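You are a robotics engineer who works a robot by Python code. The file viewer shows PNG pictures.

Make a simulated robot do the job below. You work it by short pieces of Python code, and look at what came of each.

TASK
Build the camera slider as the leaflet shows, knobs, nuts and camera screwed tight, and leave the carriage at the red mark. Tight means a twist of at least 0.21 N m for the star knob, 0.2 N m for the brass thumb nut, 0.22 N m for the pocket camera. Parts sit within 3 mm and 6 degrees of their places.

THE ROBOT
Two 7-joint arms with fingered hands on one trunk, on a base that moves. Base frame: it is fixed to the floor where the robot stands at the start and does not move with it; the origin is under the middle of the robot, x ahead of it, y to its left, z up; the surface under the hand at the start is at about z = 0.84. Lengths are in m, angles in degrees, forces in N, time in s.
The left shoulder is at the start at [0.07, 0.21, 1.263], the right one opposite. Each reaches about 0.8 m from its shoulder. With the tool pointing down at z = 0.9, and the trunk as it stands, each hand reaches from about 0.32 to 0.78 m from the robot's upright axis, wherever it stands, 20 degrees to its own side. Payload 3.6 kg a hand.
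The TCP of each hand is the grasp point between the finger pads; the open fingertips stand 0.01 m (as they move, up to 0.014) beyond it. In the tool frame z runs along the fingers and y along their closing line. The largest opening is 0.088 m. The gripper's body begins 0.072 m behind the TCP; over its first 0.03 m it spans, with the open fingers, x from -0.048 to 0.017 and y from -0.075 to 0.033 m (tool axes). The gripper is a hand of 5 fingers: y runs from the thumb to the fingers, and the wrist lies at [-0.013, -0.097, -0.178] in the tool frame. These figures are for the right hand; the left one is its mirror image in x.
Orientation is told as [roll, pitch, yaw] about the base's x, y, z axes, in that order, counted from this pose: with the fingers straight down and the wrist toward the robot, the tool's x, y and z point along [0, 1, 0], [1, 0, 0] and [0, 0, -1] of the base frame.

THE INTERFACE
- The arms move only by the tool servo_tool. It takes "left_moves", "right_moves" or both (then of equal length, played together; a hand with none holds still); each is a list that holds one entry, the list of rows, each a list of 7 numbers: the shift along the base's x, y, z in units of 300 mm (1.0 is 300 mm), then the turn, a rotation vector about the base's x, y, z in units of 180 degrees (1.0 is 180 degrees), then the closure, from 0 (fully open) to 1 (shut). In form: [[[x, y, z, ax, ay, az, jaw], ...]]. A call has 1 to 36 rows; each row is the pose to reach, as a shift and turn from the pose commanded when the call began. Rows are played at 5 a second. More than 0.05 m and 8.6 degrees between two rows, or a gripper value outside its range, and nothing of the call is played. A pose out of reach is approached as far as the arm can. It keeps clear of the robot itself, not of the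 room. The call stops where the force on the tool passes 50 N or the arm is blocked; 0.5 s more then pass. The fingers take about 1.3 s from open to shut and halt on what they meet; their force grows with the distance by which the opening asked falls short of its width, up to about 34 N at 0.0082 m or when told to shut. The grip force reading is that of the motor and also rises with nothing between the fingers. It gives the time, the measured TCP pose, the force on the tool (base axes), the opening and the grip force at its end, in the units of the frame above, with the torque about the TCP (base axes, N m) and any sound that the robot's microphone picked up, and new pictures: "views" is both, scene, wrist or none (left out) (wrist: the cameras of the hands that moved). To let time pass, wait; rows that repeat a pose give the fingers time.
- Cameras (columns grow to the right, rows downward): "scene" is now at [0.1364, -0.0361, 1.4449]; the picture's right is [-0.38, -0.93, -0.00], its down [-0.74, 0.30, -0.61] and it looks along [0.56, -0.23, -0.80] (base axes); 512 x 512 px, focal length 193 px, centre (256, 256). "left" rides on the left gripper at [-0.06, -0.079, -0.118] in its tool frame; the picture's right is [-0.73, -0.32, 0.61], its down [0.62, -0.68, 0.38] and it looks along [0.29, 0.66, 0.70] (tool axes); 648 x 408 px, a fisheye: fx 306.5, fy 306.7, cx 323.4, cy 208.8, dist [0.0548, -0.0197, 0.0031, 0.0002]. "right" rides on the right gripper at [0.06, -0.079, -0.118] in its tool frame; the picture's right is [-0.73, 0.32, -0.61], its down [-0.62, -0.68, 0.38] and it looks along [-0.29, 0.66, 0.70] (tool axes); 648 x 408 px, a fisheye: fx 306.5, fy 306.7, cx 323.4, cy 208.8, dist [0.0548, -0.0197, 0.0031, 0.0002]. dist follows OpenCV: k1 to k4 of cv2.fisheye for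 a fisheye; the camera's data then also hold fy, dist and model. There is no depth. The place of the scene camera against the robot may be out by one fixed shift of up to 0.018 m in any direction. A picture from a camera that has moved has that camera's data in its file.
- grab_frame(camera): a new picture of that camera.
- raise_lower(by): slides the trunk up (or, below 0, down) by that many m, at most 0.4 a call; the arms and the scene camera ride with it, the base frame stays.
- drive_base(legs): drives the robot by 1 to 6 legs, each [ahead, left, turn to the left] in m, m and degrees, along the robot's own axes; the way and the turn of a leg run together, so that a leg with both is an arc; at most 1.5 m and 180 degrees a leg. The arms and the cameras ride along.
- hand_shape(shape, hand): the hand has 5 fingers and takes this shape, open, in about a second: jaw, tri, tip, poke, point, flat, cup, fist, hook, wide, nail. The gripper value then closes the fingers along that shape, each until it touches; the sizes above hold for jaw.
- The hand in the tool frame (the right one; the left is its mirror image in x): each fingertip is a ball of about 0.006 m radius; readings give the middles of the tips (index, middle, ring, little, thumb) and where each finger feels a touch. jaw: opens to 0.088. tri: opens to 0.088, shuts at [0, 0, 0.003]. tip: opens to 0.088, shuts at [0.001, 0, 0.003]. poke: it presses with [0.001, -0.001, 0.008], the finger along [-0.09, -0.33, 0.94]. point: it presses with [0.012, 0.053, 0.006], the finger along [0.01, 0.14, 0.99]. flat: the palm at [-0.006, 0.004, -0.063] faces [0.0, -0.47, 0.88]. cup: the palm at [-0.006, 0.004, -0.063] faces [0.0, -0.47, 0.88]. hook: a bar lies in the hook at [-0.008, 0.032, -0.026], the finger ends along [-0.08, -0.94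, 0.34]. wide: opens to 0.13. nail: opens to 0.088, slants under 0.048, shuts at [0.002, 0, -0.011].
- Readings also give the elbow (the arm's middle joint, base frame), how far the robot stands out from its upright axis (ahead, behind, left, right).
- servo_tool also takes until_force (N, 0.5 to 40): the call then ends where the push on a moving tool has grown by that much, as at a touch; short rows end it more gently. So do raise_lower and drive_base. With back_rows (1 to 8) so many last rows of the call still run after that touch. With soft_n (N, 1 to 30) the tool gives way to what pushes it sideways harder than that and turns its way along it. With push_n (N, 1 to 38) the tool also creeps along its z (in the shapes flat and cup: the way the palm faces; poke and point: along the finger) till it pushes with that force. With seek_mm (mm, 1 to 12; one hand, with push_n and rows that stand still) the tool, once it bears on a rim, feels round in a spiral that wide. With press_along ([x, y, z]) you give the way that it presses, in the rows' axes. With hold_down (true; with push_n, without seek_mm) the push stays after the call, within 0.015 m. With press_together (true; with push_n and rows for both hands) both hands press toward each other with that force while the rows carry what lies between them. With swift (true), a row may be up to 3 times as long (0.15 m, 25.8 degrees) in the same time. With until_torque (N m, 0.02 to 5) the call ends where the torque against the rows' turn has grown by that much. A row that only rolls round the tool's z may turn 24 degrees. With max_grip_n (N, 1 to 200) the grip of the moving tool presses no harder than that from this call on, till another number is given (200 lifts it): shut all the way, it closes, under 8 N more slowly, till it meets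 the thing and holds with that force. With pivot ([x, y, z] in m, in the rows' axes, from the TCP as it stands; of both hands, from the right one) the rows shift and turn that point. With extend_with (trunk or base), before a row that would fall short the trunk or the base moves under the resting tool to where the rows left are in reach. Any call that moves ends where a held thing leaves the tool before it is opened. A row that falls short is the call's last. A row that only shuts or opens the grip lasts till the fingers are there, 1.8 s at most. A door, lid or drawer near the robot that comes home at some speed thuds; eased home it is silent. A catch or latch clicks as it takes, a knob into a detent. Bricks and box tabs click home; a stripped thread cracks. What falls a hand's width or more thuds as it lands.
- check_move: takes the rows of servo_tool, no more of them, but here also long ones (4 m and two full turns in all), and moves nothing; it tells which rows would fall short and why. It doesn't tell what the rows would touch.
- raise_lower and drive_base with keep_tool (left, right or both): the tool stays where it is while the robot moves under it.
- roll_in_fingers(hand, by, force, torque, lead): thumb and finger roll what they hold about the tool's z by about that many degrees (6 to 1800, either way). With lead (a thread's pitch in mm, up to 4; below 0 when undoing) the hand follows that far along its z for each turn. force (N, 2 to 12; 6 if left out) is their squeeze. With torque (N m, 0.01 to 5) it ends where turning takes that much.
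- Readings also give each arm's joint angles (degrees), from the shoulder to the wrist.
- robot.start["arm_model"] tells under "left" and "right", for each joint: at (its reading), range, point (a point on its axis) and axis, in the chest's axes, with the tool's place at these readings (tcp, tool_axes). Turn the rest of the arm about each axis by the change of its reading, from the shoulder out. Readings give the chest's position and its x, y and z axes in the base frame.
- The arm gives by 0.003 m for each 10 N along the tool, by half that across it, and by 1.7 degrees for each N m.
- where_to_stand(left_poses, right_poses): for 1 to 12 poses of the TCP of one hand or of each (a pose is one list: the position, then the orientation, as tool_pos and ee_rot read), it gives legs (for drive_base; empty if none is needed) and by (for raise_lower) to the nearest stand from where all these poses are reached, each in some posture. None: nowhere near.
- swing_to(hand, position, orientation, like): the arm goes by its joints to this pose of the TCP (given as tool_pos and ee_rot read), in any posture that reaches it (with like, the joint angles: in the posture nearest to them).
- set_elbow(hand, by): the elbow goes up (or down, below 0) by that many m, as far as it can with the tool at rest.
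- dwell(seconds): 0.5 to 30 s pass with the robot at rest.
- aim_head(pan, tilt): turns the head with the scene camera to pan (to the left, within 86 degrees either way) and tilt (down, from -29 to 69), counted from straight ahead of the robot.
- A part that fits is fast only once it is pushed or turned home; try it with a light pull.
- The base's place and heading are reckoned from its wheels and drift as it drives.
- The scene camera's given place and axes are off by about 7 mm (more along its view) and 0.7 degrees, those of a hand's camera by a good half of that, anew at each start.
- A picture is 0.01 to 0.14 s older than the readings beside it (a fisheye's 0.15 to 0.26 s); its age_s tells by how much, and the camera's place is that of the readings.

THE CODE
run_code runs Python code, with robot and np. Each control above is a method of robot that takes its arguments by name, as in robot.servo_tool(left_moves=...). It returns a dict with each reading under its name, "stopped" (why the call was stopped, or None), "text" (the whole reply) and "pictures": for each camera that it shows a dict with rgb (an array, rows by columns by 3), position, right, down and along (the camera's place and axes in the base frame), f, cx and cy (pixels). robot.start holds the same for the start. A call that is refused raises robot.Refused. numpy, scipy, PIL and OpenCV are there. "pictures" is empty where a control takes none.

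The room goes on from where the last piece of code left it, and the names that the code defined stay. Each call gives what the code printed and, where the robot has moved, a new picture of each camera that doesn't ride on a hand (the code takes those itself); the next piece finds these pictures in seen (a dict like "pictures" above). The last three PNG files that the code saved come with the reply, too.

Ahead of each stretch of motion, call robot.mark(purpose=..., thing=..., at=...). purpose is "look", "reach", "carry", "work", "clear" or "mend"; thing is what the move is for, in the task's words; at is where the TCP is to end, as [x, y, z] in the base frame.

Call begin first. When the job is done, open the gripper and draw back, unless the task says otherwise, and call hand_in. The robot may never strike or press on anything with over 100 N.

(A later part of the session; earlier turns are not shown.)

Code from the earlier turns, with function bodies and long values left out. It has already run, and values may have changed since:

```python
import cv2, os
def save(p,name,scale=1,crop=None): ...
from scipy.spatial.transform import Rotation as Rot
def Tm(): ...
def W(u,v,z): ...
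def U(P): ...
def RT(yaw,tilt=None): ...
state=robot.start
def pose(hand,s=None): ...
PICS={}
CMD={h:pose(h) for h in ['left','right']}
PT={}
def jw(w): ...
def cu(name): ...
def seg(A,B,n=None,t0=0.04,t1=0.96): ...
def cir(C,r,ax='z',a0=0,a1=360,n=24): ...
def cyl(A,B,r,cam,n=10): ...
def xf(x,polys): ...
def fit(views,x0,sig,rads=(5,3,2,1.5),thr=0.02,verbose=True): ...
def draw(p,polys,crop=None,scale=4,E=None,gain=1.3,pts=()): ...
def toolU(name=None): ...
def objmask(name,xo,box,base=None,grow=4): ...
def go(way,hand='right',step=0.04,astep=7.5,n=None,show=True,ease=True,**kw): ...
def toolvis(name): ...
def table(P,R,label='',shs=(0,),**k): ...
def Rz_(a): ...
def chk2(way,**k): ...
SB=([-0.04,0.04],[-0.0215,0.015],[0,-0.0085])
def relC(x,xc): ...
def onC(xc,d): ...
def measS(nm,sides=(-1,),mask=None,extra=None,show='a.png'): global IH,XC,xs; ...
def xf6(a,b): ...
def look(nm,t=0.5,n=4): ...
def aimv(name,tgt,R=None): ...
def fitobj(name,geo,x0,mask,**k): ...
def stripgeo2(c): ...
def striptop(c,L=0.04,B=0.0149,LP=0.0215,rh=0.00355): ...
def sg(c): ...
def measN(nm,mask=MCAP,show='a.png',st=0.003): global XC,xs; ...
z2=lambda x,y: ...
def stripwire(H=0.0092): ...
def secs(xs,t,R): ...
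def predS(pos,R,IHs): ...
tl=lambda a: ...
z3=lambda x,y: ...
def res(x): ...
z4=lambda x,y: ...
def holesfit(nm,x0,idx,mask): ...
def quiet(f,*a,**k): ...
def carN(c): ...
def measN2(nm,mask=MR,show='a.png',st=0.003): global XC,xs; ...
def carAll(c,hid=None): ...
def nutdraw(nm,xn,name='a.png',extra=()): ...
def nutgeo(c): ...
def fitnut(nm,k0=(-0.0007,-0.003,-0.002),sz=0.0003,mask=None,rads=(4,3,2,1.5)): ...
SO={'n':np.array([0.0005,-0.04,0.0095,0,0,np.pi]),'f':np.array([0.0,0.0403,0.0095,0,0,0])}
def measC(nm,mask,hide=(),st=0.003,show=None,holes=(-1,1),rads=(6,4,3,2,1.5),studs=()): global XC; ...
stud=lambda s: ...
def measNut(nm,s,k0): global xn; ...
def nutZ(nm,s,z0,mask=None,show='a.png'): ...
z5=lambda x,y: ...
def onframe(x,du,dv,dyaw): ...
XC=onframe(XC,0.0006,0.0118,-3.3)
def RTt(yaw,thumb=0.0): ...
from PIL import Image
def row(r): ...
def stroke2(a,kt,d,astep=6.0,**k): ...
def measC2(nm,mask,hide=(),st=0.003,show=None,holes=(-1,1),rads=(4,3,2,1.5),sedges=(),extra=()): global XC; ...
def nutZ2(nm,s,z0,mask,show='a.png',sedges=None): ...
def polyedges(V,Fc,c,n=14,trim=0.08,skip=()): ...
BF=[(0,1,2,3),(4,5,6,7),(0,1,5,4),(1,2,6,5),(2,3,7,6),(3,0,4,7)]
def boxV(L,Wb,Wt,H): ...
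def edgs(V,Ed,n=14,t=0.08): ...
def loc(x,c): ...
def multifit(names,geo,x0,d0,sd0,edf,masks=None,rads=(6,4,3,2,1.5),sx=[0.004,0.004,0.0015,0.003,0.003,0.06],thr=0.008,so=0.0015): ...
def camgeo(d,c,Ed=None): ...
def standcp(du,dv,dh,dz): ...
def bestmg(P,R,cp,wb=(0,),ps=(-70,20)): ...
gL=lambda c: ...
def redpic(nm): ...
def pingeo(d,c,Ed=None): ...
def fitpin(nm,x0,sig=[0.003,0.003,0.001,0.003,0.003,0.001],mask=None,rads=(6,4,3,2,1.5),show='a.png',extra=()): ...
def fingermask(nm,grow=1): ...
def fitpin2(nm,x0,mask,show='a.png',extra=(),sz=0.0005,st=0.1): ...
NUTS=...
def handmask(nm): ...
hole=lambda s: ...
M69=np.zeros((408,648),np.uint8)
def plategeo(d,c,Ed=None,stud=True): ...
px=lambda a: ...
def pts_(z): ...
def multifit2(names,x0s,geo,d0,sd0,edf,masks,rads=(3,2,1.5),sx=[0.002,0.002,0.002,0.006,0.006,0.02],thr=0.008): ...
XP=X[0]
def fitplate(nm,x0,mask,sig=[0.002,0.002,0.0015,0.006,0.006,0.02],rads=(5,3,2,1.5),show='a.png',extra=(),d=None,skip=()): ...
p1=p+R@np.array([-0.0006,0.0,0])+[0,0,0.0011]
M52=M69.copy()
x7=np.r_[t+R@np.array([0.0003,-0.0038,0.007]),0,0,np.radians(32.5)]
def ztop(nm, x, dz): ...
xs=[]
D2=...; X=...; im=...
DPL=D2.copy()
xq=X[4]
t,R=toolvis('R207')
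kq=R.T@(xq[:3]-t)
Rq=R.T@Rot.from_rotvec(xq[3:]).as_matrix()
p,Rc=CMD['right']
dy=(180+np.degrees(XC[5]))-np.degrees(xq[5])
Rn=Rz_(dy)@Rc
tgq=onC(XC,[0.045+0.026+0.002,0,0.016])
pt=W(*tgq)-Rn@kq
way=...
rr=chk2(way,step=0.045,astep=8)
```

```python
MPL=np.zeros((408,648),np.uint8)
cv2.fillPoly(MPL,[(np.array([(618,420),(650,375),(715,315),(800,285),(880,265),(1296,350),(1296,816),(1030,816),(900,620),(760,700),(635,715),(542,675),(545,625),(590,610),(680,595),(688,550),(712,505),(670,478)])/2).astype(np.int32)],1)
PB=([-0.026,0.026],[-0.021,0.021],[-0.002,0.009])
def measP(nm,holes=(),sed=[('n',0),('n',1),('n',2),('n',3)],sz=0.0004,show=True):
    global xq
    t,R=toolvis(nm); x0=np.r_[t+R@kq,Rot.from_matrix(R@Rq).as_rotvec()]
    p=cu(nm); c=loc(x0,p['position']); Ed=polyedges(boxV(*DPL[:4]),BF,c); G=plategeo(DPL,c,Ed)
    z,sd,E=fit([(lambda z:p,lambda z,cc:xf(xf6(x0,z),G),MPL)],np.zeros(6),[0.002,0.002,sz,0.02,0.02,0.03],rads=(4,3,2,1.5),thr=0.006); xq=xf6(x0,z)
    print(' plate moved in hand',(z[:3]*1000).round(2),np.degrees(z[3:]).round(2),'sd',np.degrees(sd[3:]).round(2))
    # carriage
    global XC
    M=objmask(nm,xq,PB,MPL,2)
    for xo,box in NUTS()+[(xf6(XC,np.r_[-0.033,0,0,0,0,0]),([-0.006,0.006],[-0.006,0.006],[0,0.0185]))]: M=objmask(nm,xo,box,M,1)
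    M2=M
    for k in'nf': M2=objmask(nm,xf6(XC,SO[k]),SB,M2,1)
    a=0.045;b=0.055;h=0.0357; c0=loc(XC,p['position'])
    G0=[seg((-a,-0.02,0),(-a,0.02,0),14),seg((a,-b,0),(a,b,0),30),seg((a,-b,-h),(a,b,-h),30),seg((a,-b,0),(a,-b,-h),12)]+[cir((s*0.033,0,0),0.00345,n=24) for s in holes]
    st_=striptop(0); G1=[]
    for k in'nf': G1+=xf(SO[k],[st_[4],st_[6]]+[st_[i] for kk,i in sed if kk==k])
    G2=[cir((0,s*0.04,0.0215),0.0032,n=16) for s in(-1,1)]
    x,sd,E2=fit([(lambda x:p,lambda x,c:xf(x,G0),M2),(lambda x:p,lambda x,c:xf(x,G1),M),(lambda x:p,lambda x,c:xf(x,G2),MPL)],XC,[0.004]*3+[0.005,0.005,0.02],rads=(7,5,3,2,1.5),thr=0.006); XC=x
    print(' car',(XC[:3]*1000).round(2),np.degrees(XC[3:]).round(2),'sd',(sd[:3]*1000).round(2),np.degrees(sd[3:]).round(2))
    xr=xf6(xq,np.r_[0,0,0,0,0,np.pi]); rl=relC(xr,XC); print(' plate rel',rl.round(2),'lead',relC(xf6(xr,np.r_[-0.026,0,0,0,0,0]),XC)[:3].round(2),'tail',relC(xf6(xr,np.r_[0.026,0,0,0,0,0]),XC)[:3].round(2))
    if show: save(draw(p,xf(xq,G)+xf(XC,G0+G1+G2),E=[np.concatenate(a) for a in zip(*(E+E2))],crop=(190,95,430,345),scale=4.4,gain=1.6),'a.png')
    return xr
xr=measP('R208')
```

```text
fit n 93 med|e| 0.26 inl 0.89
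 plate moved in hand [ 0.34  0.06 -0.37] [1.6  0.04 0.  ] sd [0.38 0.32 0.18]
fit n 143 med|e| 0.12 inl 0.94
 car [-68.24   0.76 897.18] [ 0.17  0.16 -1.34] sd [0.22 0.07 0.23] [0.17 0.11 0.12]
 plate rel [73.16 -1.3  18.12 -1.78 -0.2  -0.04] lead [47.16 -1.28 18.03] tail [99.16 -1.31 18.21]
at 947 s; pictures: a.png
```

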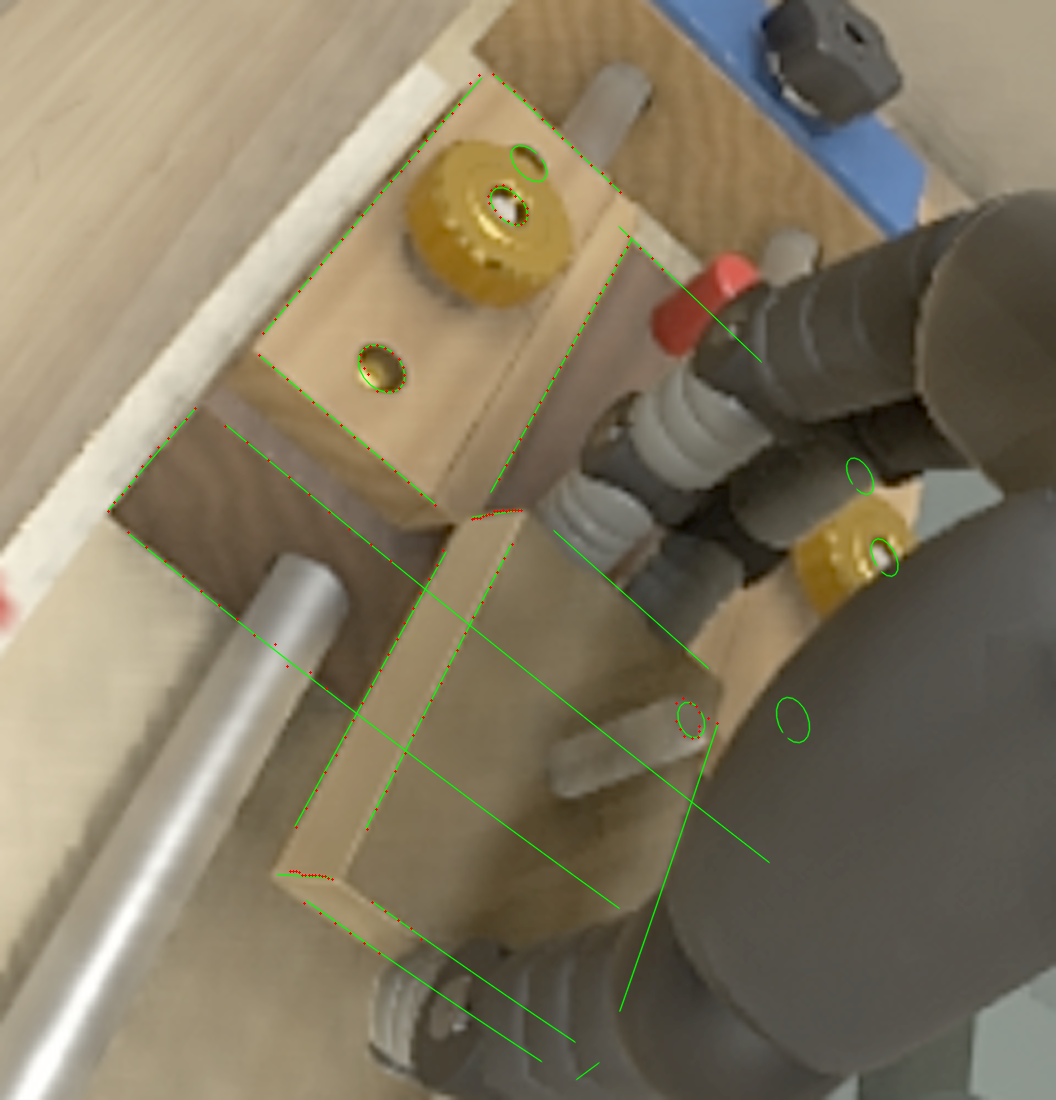

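```python
tg_=xf6(XC,np.r_[0.0425+0.026,0.0003,0.005,np.radians(-0.4),0,0])
def bring6(xo,tg):
    dR=(Rot.from_rotvec(tg[3:])*Rot.from_rotvec(xo[3:6]).inv()).as_matrix(); tp=U(pose('right')[0]); newp=tg[:3]+dR@(tp-xo[:3]); T=Tm()
    return CMD['right'][0]+T@(newp-tp),T@dR@T.T@CMD['right'][1]
pc,Rc=bring6(xr,tg_)
r=go([(pc+Tm()@[0.001,0,0.006],Rc,None,0.006),(pc,Rc,None,0.003)])
look('R209',n=8); xr=measP('R209')
```

```text
t 948.3 stopped: None
  right uvz [-0.0024 -0.0016  0.9105] rot [-1.4 -1.7 89.9] F(uvz) [ 0.2  0.7 -1.1] T [ 0.01 -0.02  0.01] w 0.0466 gf 8.2 q [76.3, 23.5, -119.1, 110.9, 22.5, -41.2, 67.3]
   right_touch : [[0.0088, 0.0253, 0.0028], [-0.007, 0.0247, 0.0035], None, None, [0.0007, -0.0267, 0.0032]]
   right joints allow a turn about the tool's z of : [120.0, -40.0]
  err mm [ 0.1 -1.7  1.5] deg [ 0.11  0.33 -0.14] chest z 1.3088 elbow [0.3067 0.1574 1.2274]
fit n 94 med|e| 0.23 inl 0.90
 plate moved in hand [ 0.68 -0.03 -0.37] [ 1.44 -0.74  0.41] sd [0.37 0.31 0.17]
fit n 144 med|e| 0.13 inl 0.93
 car [-68.3    0.05 896.44] [ 0.21  0.16 -1.11] sd [0.21 0.06 0.2 ] [0.16 0.1  0.11]
 plate rel [68.32  0.2   4.84 -0.3   0.9   0.3 ] lead [42.33  0.07  5.25] tail [94.32  0.33  4.43]
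at 949 s; pictures: scene, a.png
```

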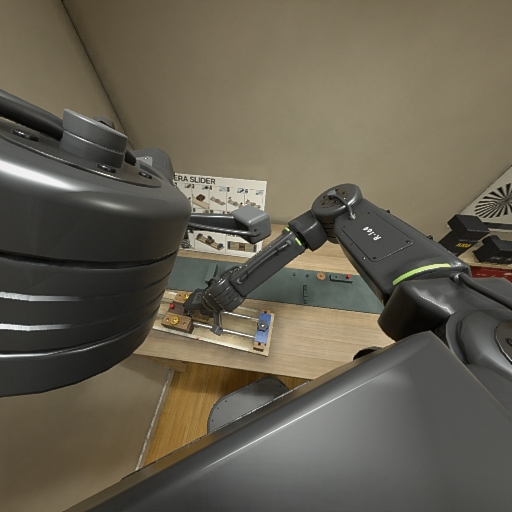

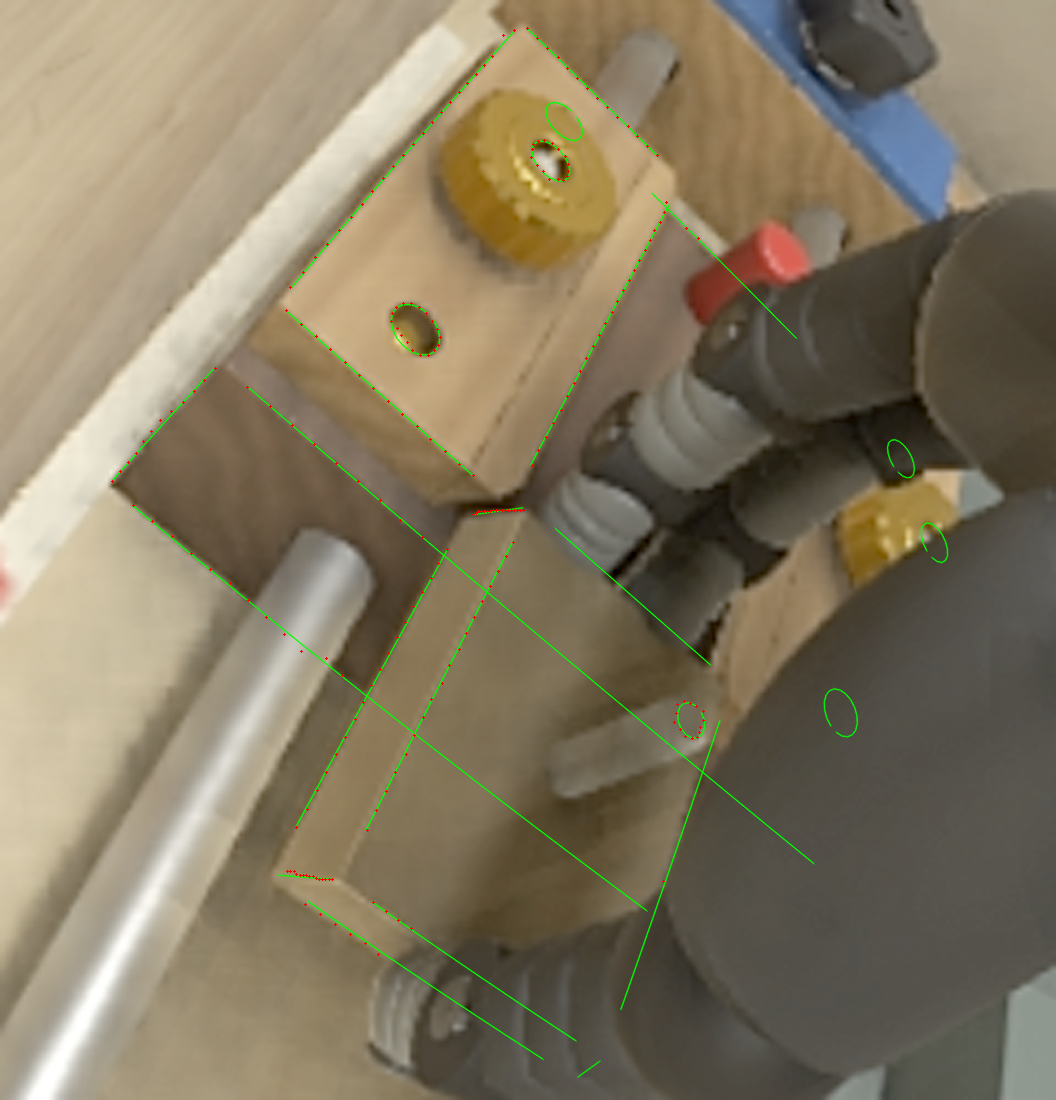

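```python
p,R=CMD['right']; R1=Rot.from_rotvec(Tm()@np.radians([0,-0.4,0])).as_matrix()@R; p1=p+Tm()@[-0.0005,0.0001,-0.0015]
r=go([(p1,R1,None),(p1-[0,0,0.0055],R1,None,0.0008)],until_force=2.0)
look('R210',n=8); xr=measP('R210'); print(state['right_mean force'],state['right_touch'])
```

```text
t 950.5 stopped: stopped in row 6 (right hand): the force on the tool changed by as much as was asked; the commanded pose now lies on the row's line, as far along as the tool got
  right uvz [-0.0012 -0.0005  0.9083] rot [-1.3 -1.3 89.9] F(uvz) [ 0.4 -0.2  0.3] T [0.   0.01 0.03] w 0.0462 gf 7.8 q [76.2, 23.2, -119.3, 110.4, 23.0, -41.1, 67.0]
   right_touch : [[0.0081, 0.0249, 0.0025], [-0.0073, 0.0246, 0.0028], None, None, [0.0001, -0.0272, 0.0034]]
   right joints allow a turn about the tool's z of : [120.0, -40.0]
   stopped in row 6 (right hand) : the force on the tool changed by as much as was asked; the commanded pose now lies on the row's line, as far along as the tool got
  (CMD reset to measured)
  err mm [ 1.8 -0.7  6.3] deg [ 0.01  0.33 -0.14] chest z 1.3087 elbow [0.3085 0.1549 1.2257]
fit n 94 med|e| 0.23 inl 0.88
 plate moved in hand [ 0.47  0.01 -0.18] [ 1.36 -0.6   0.32] sd [0.42 0.32 0.17]
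fit n 146 med|e| 0.13 inl 0.95
 car [-68.31   0.38 896.31] [ 0.13  0.17 -1.32] sd [0.2  0.06 0.2 ] [0.16 0.1  0.11]
 plate rel [68.28  0.44  2.52 -0.08  0.26  0.28] lead [42.28  0.31  2.63] tail [94.27  0.57  2.4 ]
[0.23, 0.23, 0.5] [[0.008, 0.0255, 0.002], [-0.0066, 0.025, 0.0031], None, None, [-0.0003, -0.0275, 0.0032]]
at 951 s; pictures: scene, a.png
```

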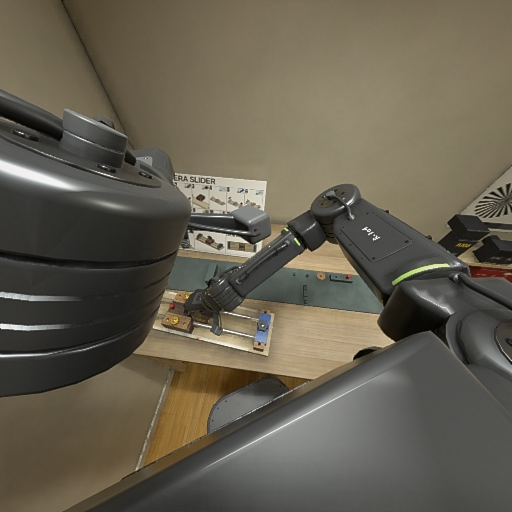

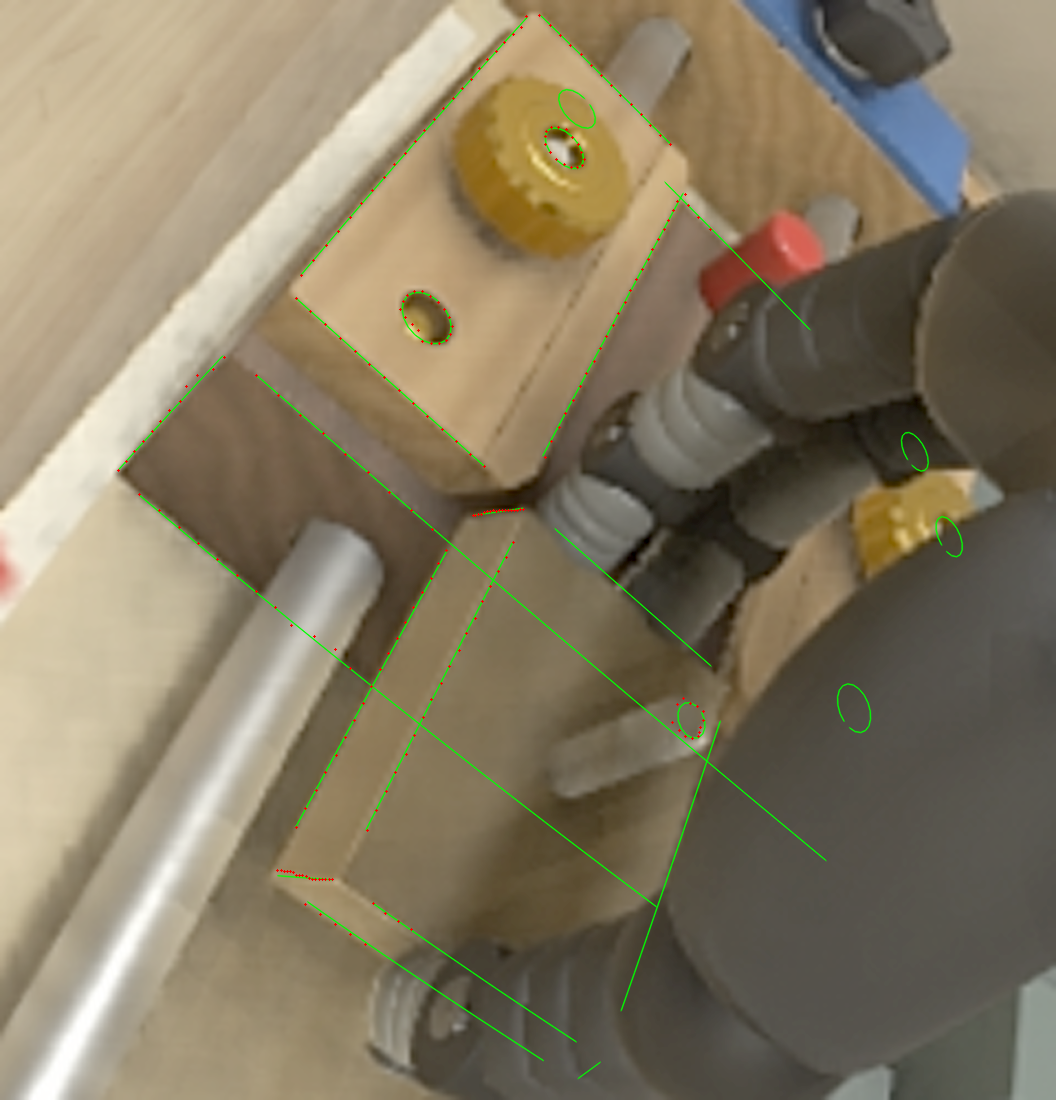

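```python
robot.mark(purpose='work',thing='dovetail plate',at=[float(x) for x in W(*onC(XC,[0.0,0,0.011]))])
p,R=CMD['right']; dC=Tm()@Rot.from_rotvec([0,0,XC[5]]).apply([-1,0,0]); p1=p+[0,0,-0.0004]
r=go([(p1+dC*0.002,R,None),(p1+dC*0.018,R,None,0.002)],until_force=3.0)
look('R211',n=8); xr=measP('R211'); print(state['right_mean force'],state['right_touch'])
```

```text
t 953.5 stopped: None
  right uvz [-0.0193 -0.0002  0.9065] rot [-1.3 -1.3 89.9] F(uvz) [ 0.8 -0.2  1.5] T [ 0.    0.04 -0.04] w 0.0469 gf 7.6 q [76.4, 20.3, -118.7, 106.9, 25.5, -40.3, 66.0]
   right_touch : [[0.0076, 0.025, 0.0032], [-0.0083, 0.0258, 0.0031], None, None, [0.0002, -0.0268, 0.0032]]
   right joints allow a turn about the tool's z of : [120.0, -40.0]
  err mm [-0.2 -0.2 -1.4] deg [0. 0. 0.] chest z 1.3088 elbow [0.2938 0.1489 1.224 ]
fit n 89 med|e| 0.36 inl 0.71
 plate moved in hand [ 0.32 -0.72  0.  ] [-1.58 -0.72 -0.47] sd [0.42 0.38 0.18]
fit n 136 med|e| 0.13 inl 0.95
 car [-68.16   0.98 896.91] [ 0.17  0.16 -1.08] sd [0.17 0.06 0.19] [0.16 0.1  0.11]
 plate rel [50.46  0.66  2.53  2.86  0.41 -0.61] lead [24.46  0.93  2.72] tail [76.45  0.39  2.33]
[-0.22, -0.53, 1.8] [[0.0077, 0.0246, 0.004], [-0.009, 0.0251, 0.0033], None, None, [-0.0006, -0.0275, 0.0036]]
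at 954 s; pictures: scene, a.png
```

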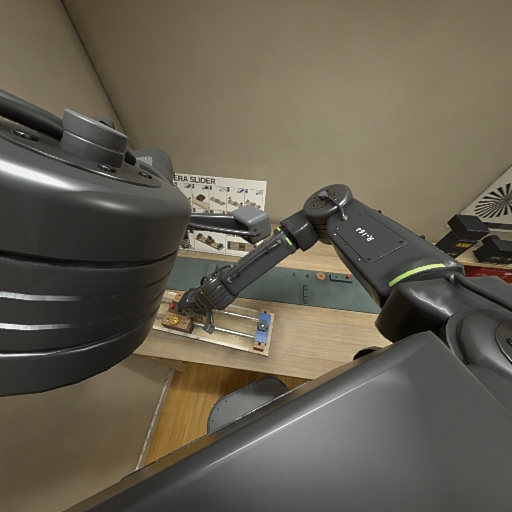

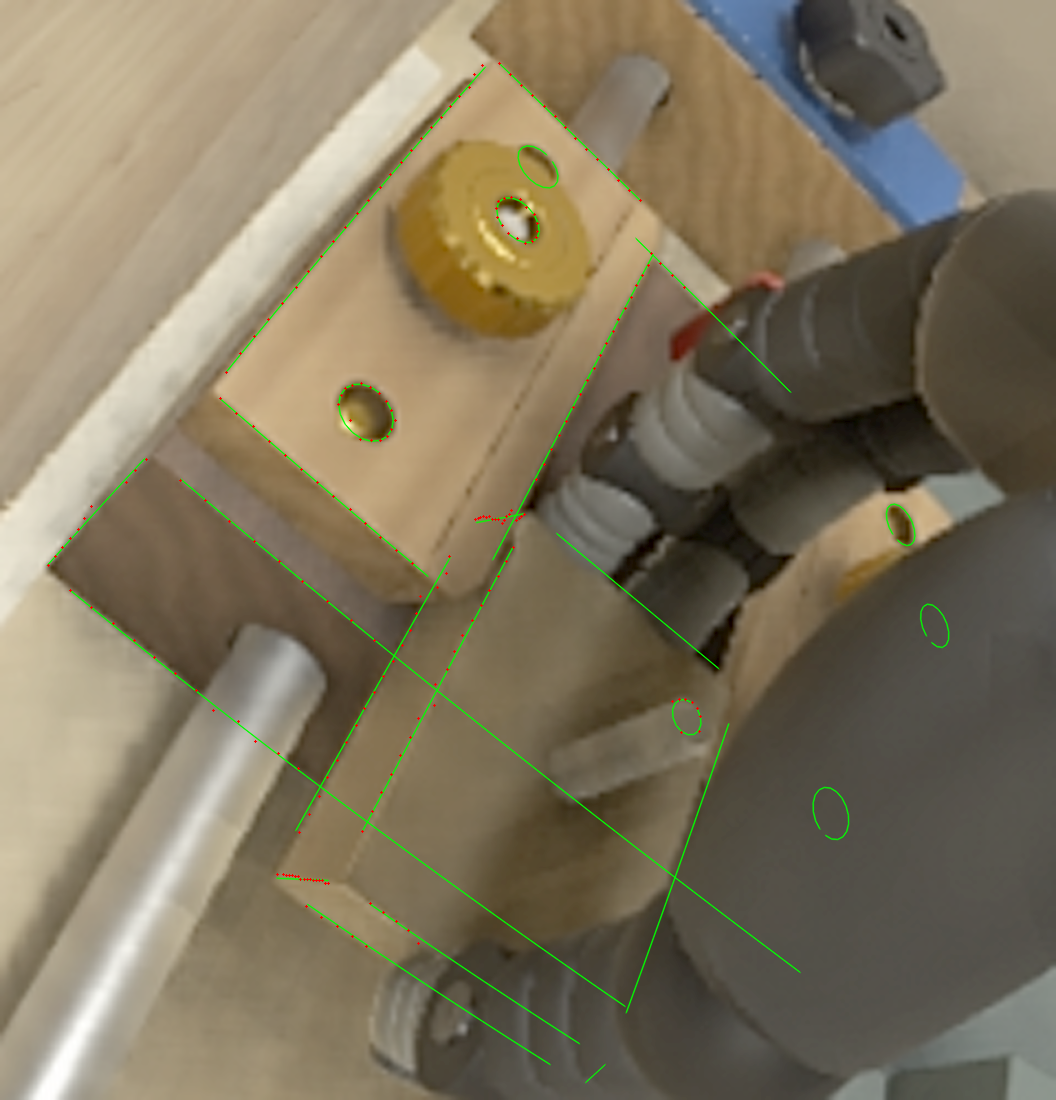

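```python
p,R=CMD['right']; dC=Tm()@Rot.from_rotvec([0,0,XC[5]]).apply([-1,0,0]); p1=p+[0,0,0.0006]
r=go([(p1+dC*0.003,R,None),(p1+dC*0.0315,R,None,0.004)],until_force=3.0)
look('R212',n=8)
def measP2(nm,x0=None,sed=[('n',0),('n',1),('n',2),('n',3)],hm=None,holes=(),crop=(190,120,430,370),du=0.003,pins=(-1,)):
    """plate lying in the channel: carriage and plate together"""
    global XC,xq
    hm=MPL if hm is None else hm
    p=cu(nm)
    if x0 is None: t,R=toolvis(nm); x0=relC(np.r_[t+R@kq,0,0,0],XC)[0]/1000
    xq=xf6(XC,np.r_[x0,0.0003,0.0022,0,0,0]); M=objmask(nm,xq,PB,hm,2)
    hide=NUTS()+[(xf6(XC,np.r_[s*0.033,0,0,0,0,0]),([-0.006,0.006],[-0.006,0.006],[0,0.0185])) for s in pins]
    Mq=hm
    for xo,box in hide: M=objmask(nm,xo,box,M,1); Mq=objmask(nm,xo,box,Mq,0)
    M2=M
    for k in'nf': M2=objmask(nm,xf6(XC,SO[k]),SB,M2,1)
    a=0.045;b=0.055;h=0.0357; c0=loc(XC,p['position'])
    G0=[seg((-a,-0.02,0),(-a,0.02,0),14),seg((a,-b,0),(a,b,0),30)]+([seg((a,-b,-h),(a,b,-h),30),seg((a,-b,0),(a,-b,-h),12)] if c0[0]>0.06 else [])+[cir((s*0.033,0,0),0.00345,n=24) for s in holes]
    st_=striptop(0); G1=[]
    for k in'nf': G1+=xf(SO[k],[st_[4],st_[6]]+[st_[i] for kk,i in sed if kk==k])
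    G2=[cir((0,s*0.04,0.0215),0.0032,n=16) for s in(-1,1)]
    x,sd,E2=fit([(lambda x:p,lambda x,c:xf(x,G0),M2),(lambda x:p,lambda x,c:xf(x,G1),M),(lambda x:p,lambda x,c:xf(x,G2),hm)],XC,[0.004]*3+[0.005,0.005,0.02],rads=(7,5,3,2,1.5),thr=0.006); XC=x
    print(' car',(XC[:3]*1000).round(2),np.degrees(XC[3:]).round(2),'sd',(sd[:3]*1000).round(2))
    V=boxV(*DPL[:4]); G=edgs(V,[(4,7),(5,6)],n=18,t=0.12)+[cir((0,0,DPL[3]+DPL[4]),DPL[5],n=14)]+cyl((0,0,DPL[3]+0.003),(0,0,DPL[3]+DPL[4]-0.001),0.0025,loc(xq,p['position']),10)
    z,sd,E=fit([(lambda z:p,lambda z,c:xf(xf6(XC,z),G),Mq)],np.r_[x0,0.0003,0.0022,0,0,0],[du,0.0007,0.0003,0.003,0.003,0.01],rads=(6,4,3,2,1.5),thr=0.006); xq=xf6(XC,z)
    print(' plate rel',(z[:3]*1000).round(2),np.degrees(z[3:]).round(2),'sd',(sd[:3]*1000).round(2))
    save(draw(p,xf(xq,G)+xf(XC,G0+G1+G2),E=[np.concatenate(a) for a in zip(*(E+E2))],crop=crop,scale=4.4,gain=1.6),'a.png'); return z
z=measP2('R212'); print(state['right_mean force'],state['right_touch'],state['right_fingertips'])
```

```text
t 956.4 stopped: None
  right uvz [-0.0518  0.0004  0.9094] rot [-1.3 -1.3 89.9] F(uvz) [-0.4 -0.1 -1.9] T [ 0.02  0.06 -0.02] w 0.0465 gf 8.3 q [76.9, 15.3, -117.8, 100.6, 30.0, -38.5, 64.0]
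   right_touch : [[0.0072, 0.0243, 0.0027], [-0.008, 0.0257, 0.0034], None, None, [-0.0011, -0.0273, 0.0033]]
   right joints allow a turn about the tool's z of : [110.0, -30.0]
  err mm [-1.2 -0.2  0.9] deg [0. 0. 0.] chest z 1.3088 elbow [0.2647 0.1411 1.2262]
fit n 152 med|e| 0.14 inl 0.95
 car [-67.83   0.85 896.31] [ 0.23 -0.02 -1.01] sd [0.08 0.05 0.17]
fit n 25 med|e| 0.28 inl 0.84
 plate rel [18.45  1.02  2.39] [ 0.01 -0.03  0.14] sd [0.21 0.2  0.26]
[-0.04, 0.09, -0.27] [[0.0067, 0.0251, 0.0038], [-0.007, 0.0248, 0.0031], None, None, [-0.0001, -0.0271, 0.002]] [[0.0063, 0.0289, 0.0025], [-0.0076, 0.0283, 0.0034], [-0.0211, -0.0042, -0.055], [-0.0309, -0.0052, -0.058], [0.0002, -0.0311, 0.0026]]
at 957 s; pictures: scene, a.png
```

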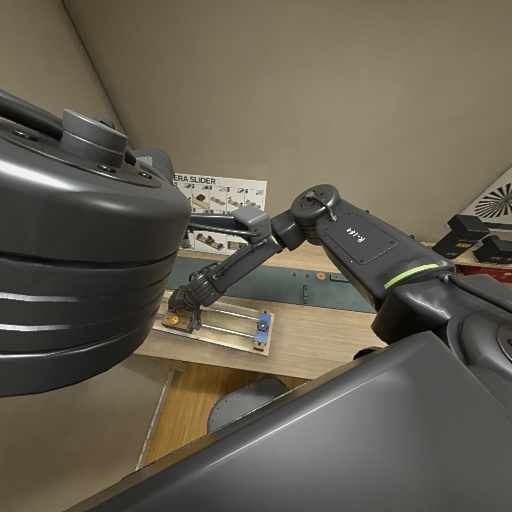

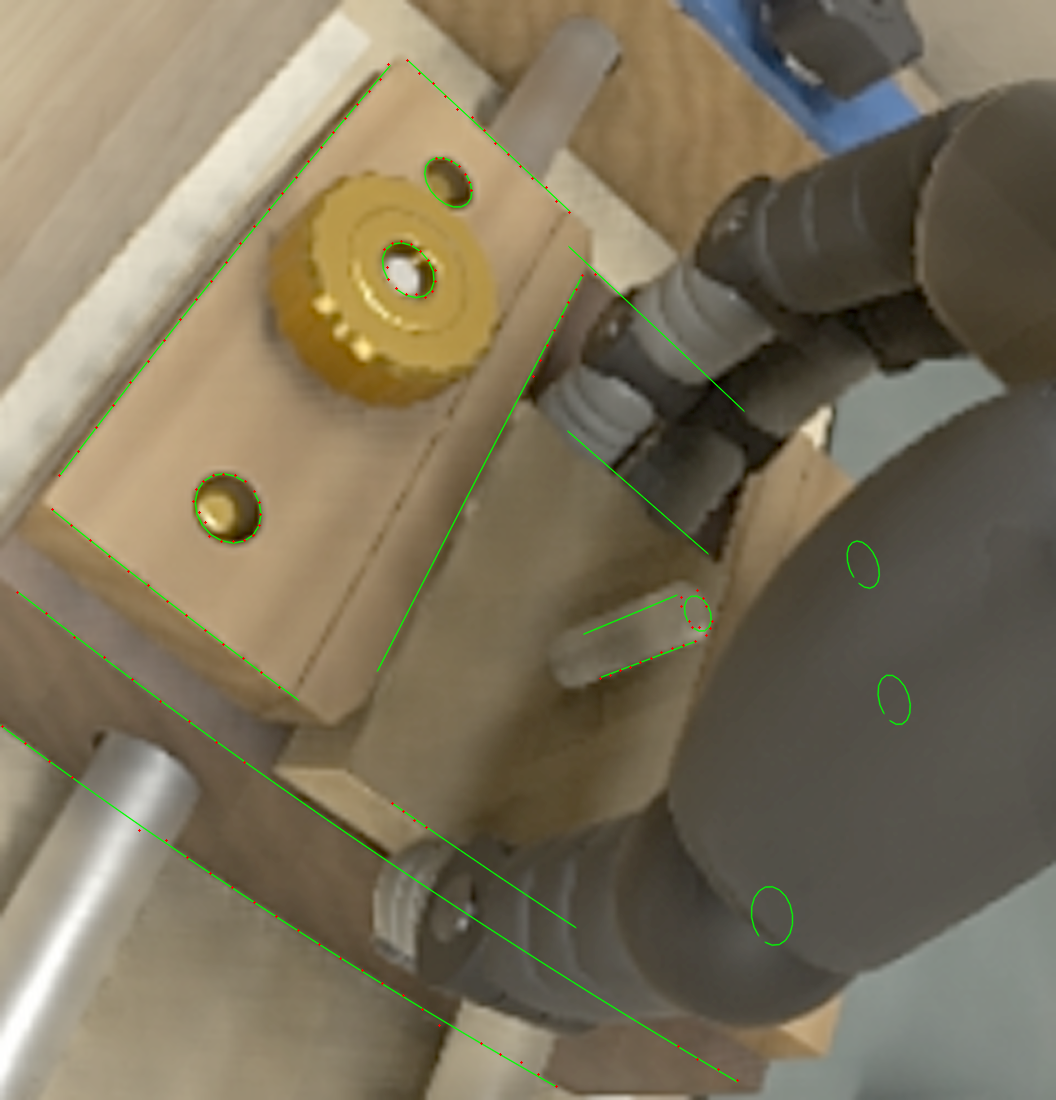

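```python
p,R=CMD['right']; kth=np.array([0,-0.035,0.0027]); cth=p+R@kth; way=[(p,R,jw(0.057))]
ax=Tm()@Rot.from_rotvec([0,0,XC[5]]).apply([0,1,0])
for i,a in enumerate((6,12.5,19)):
    Rn=Rot.from_rotvec(ax*np.radians(a)).as_matrix()@R; way.append((cth+[0,0,0.0005*(i+1)]+dC*0.0005*i-Rn@kth,Rn,None))
print('finger rise',(way[-1][0]+Rn@np.array([0,0.034,0.003])-cth)[2])
assert (way[-1][0]+Rn@np.array([0,0.034,0.003])-cth)[2]>0.02
way.append((way[-1][0]+dC*0.016,Rn,None,0.004))
rr=chk2(way)
if 'every row is in reach' in rr['text']:
    r=go(way,max_grip_n=200,until_force=4.0)
    look('R213',n=8); print(state['right_mean force'],state.get('right_touch'))
    Image.fromarray(PICS['R213']['rgb']).resize((1296,816),Image.LANCZOS).save('b.png')
```

```text
finger rise 0.025154548036591007
8 every row is in reach
t 959.8 stopped: None
  right uvz [-0.0661 -0.0003  0.92  ] rot [ -1.6 -20.2  90.1] F(uvz) [ 0.7  1.1 -0.2] T [ 0.01 -0.02  0.02] w 0.0567 gf 0.2 q [62.4, 24.3, -107.2, 103.7, -2.9, -34.0, 73.8]
   right joints allow a turn about the tool's z of : [60.0, -160.0]
  err mm [-1.5 -1.1 -1.2] deg [-0.01 -0.1   0.14] chest z 1.3095 elbow [0.3258 0.1336 1.1676]
[0.02, -0.18, -0.2] None
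at 960 s; pictures: scene, b.png
```

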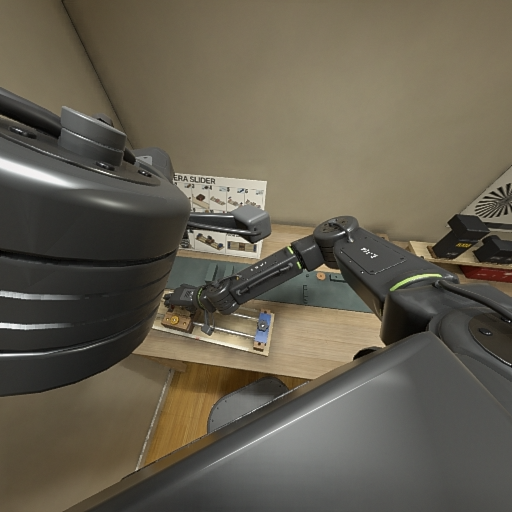

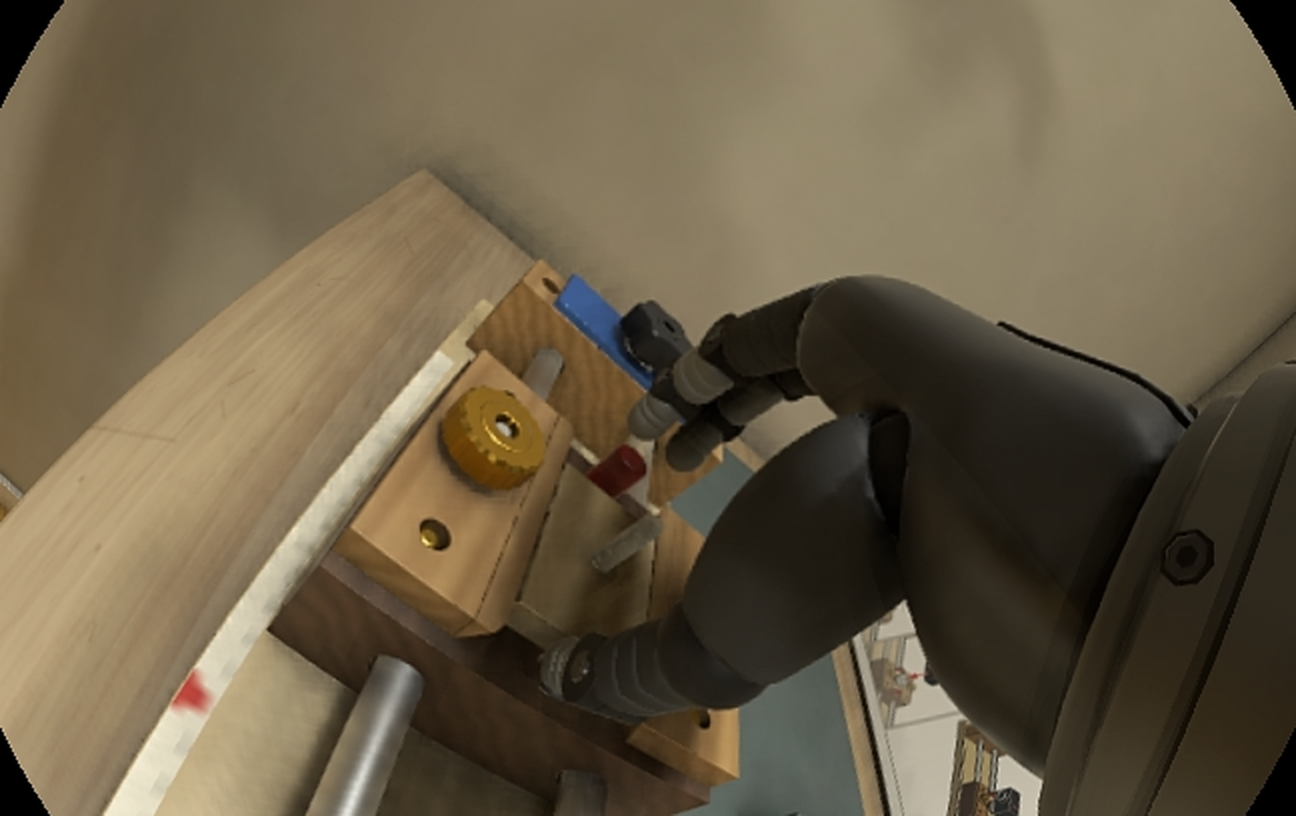

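```python
M57=np.zeros((408,648),np.uint8)
cv2.fillPoly(M57,[(np.array([(622,415),(655,370),(715,315),(800,285),(880,265),(1296,350),(1296,816),(1030,816),(900,620),(760,700),(635,728),(533,695),(536,648),(590,628),(678,598),(688,550),(715,490),(665,472)])/2).astype(np.int32)],1)
z=measP2('R213',x0=0.002,hm=M57,crop=(170,160,410,408),sed=[('n',0),('n',2),('n',3),('f',3)])
```

```text
fit n 175 med|e| 0.17 inl 0.92
 car [-68.4    0.85 896.48] [ 0.07  0.   -0.88] sd [0.09 0.06 0.11]
fit n 40 med|e| 0.25 inl 0.80
 plate rel [5.44 0.16 2.35] [ 0.04 -0.01  0.26] sd [0.32 0.21 0.24]
at 960 s; pictures: a.png
```

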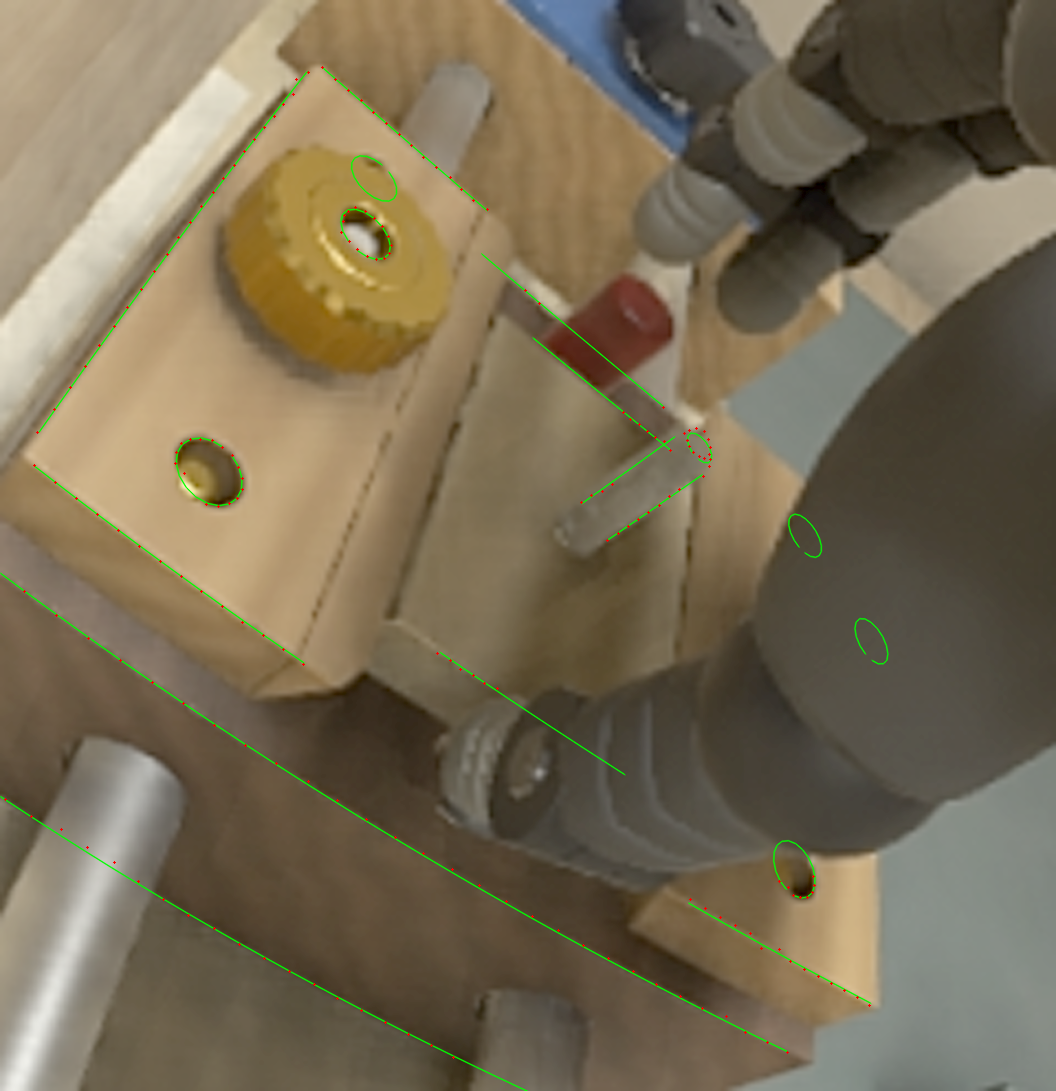

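```python
p,R=CMD['right']
r=go([(p+dC*0.0055+[0,0,0.0003],R,None,0.002)],until_force=3.0)
look('R214',n=8); print(state['right_mean force'],state.get('right_touch'))
z=measP2('R214',x0=0.0,hm=M57,crop=(170,160,410,408),sed=[('n',0),('n',2),('n',3),('f',3)])
```

```text
t 961.5 stopped: None
  right uvz [-0.0703  0.0008  0.9202] rot [ -1.7 -20.2  90.1] F(uvz) [ 0.2 -0.2 -0.3] T [-0.01  0.    0.  ] w 0.0567 gf 0.1 q [62.5, 23.4, -107.0, 102.6, -2.4, -33.9, 73.6]
   right joints allow a turn about the tool's z of : [60.0, -160.0]
  err mm [-0.2 -0.1 -1.3] deg [ 0.08 -0.1   0.11] chest z 1.3095 elbow [0.3223 0.1326 1.1678]
[0.06, 0.34, 0.06] None
fit n 177 med|e| 0.20 inl 0.93
 car [-68.84   0.21 896.83] [ 0.17  0.07 -0.94] sd [0.08 0.06 0.09]
fit n 32 med|e| 0.22 inl 0.88
 plate rel [-0.28  0.11  2.4 ] [ 0.07 -0.    0.25] sd [0.32 0.2  0.23]
at 962 s; pictures: scene, a.png
```

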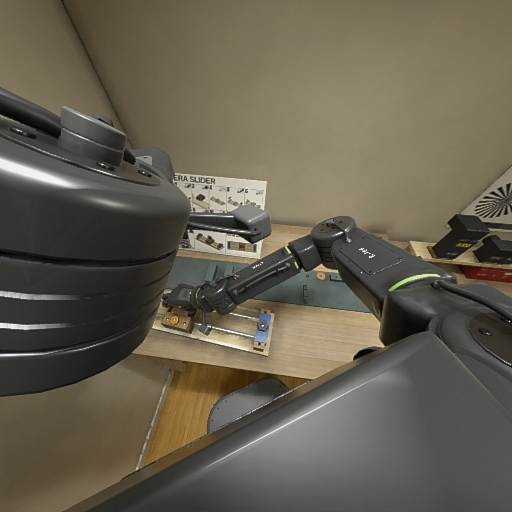

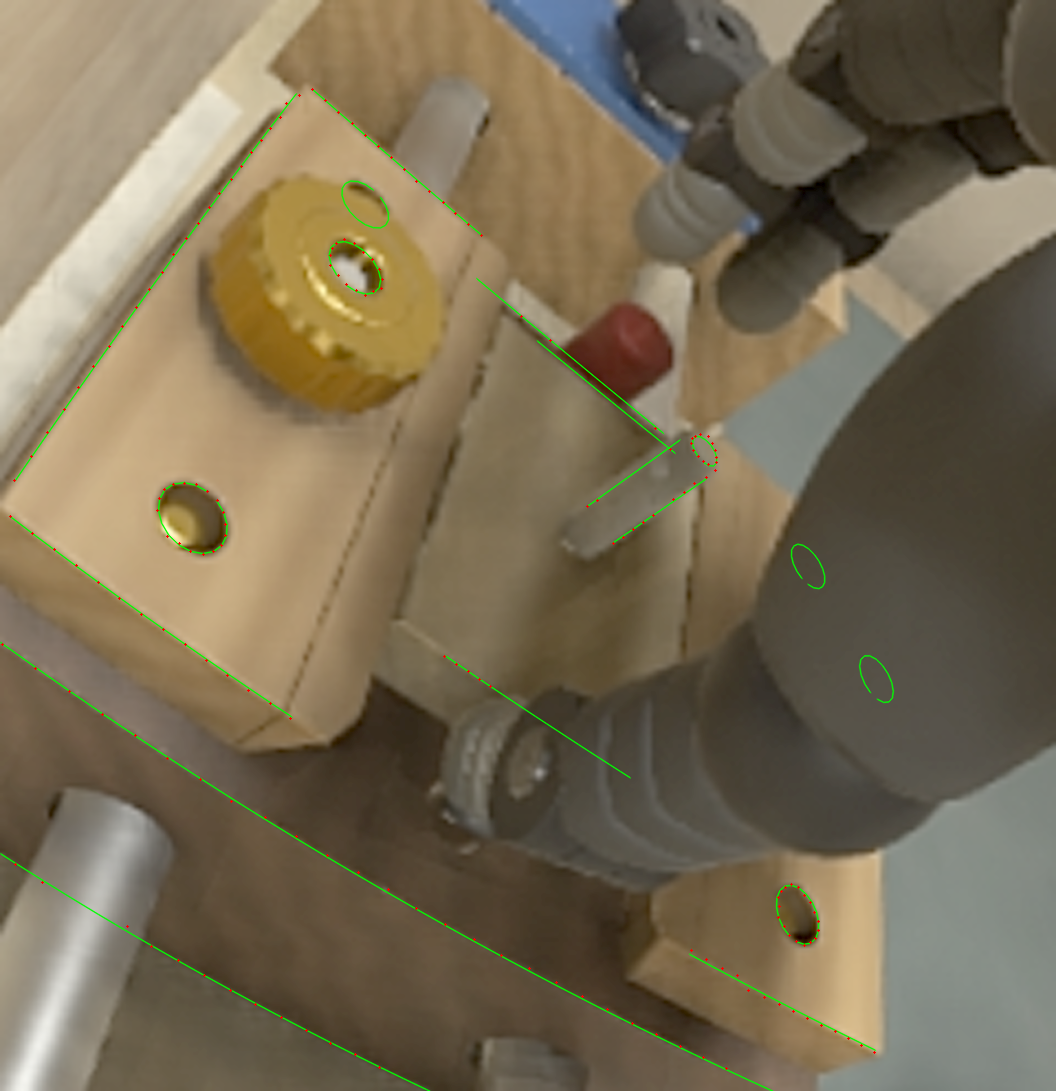

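```python
p,R=CMD['right']
robot.mark(purpose='clear',thing='dovetail plate',at=[float(x) for x in W(-0.04,0.015,0.965)])
way=[(p-dC*0.003+[0,0,0.006],R,None),(p-dC*0.005+[0,0,0.03],RTt(90,12),None,0.02),(W(-0.04,0.015,0.965),RTt(85,3),jw(0.045))]
r=go(way); look('R215',n=8)
z=measP2('R215',x0=-0.0005,hm=M57|MPL,crop=(150,130,390,380),sed=[('n',0),('n',2),('n',3)],holes=(1,))
q=U(PT['pin2']); q[:2]=[0.4618,0.2577]; Rg=RTt(45,1.5); hov=W(q[0],q[1],0.9)
for y in (30,45,60): table(W(q[0],q[1],0.88),RT(y),'yaw %d'%y)
print(state['right_joint angles'])
```

```text
t 963.9 stopped: None
  right uvz [-0.0415  0.015   0.9637] rot [ 0.  -3.2 85.2] F(uvz) [-1.  -0.7  0.6] T [0.   0.   0.04] w 0.046 gf 0.1 q [82.9, 20.8, -115.8, 109.5, 31.9, -42.2, 68.4]
   right joints allow a turn about the tool's z of : [110.0, -40.0]
  err mm [-1.5  0.  -1.3] deg [0.02 0.2  0.19] chest z 1.3109 elbow [0.2897 0.1599 1.2612]
fit n 224 med|e| 0.23 inl 0.90
 car [-69.61   0.77 897.79] [ 0.26  0.06 -0.93] sd [0.08 0.06 0.16]
fit n 55 med|e| 0.17 inl 0.85
 plate rel [-0.94  0.51  2.19] [-0.01  0.03 -0.27] sd [0.18 0.14 0.27]
yaw 30
   sh0 N psi -105..5 best -50 mg 33 [-33.  42.  25. 101.  53. -46.  -8.] [ 0.62 -0.09  1.11]
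   sh0 N psi 110..130 best 120 mg 8 [  86.   18.  139.  101.  -41.  -71. -142.] [0.32 0.17 1.27]
   sh0 F psi -105..-55 best -80 mg 17 [ -19.   23.   38.  101. -134.   64.  153.] [ 0.54 -0.11  1.04]
   sh0 F psi -25..5 best -10 mg 15 [ -51.   71.   14.  101. -133.   21. -151.] [ 0.66 -0.01  1.23]
   sh0 F psi 110..130 best 120 mg 8 [ 86.  18. 139. 101. 139.  71.  38.] [0.32 0.17 1.27]
yaw 45
   sh0 N psi -95..5 best -45 mg 33 [-33.  47.  24.  96.  71. -46. -31.] [ 0.63 -0.07  1.13]
   sh0 N psi 105..125 best 115 mg 7 [  88.   24.  140.   96.  -54.  -72. -151.] [0.35 0.17 1.28]
   sh0 F psi -95..5 best -55 mg 27 [ -29.   41.   28.   96. -113.   53.  145.] [ 0.61 -0.08  1.1 ]
   sh0 F psi 105..125 best 115 mg 7 [ 88.  24. 140.  96. 126.  72.  29.] [0.35 0.17 1.28]
yaw 60
   sh0 N psi -80..10 best -35 mg 33 [-33.  55.  19.  90.  90. -46. -53.] [ 0.64 -0.04  1.16]
   sh0 N psi 105..120 best 115 mg 7 [  87.   27.  140.   90.  -65.  -74. -157.] [0.36 0.17 1.28]
   sh0 F psi -80..15 best -35 mg 33 [-33.  55.  19.  90. -90.  46. 127.] [ 0.64 -0.04  1.16]
   sh0 F psi 105..120 best 115 mg 7 [ 87.  27. 140.  90. 115.  74.  23.] [0.36 0.17 1.28]
[82.9, 20.8, -115.8, 109.5, 32.0, -42.2, 68.4]
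at 964 s; pictures: scene, a.png
```

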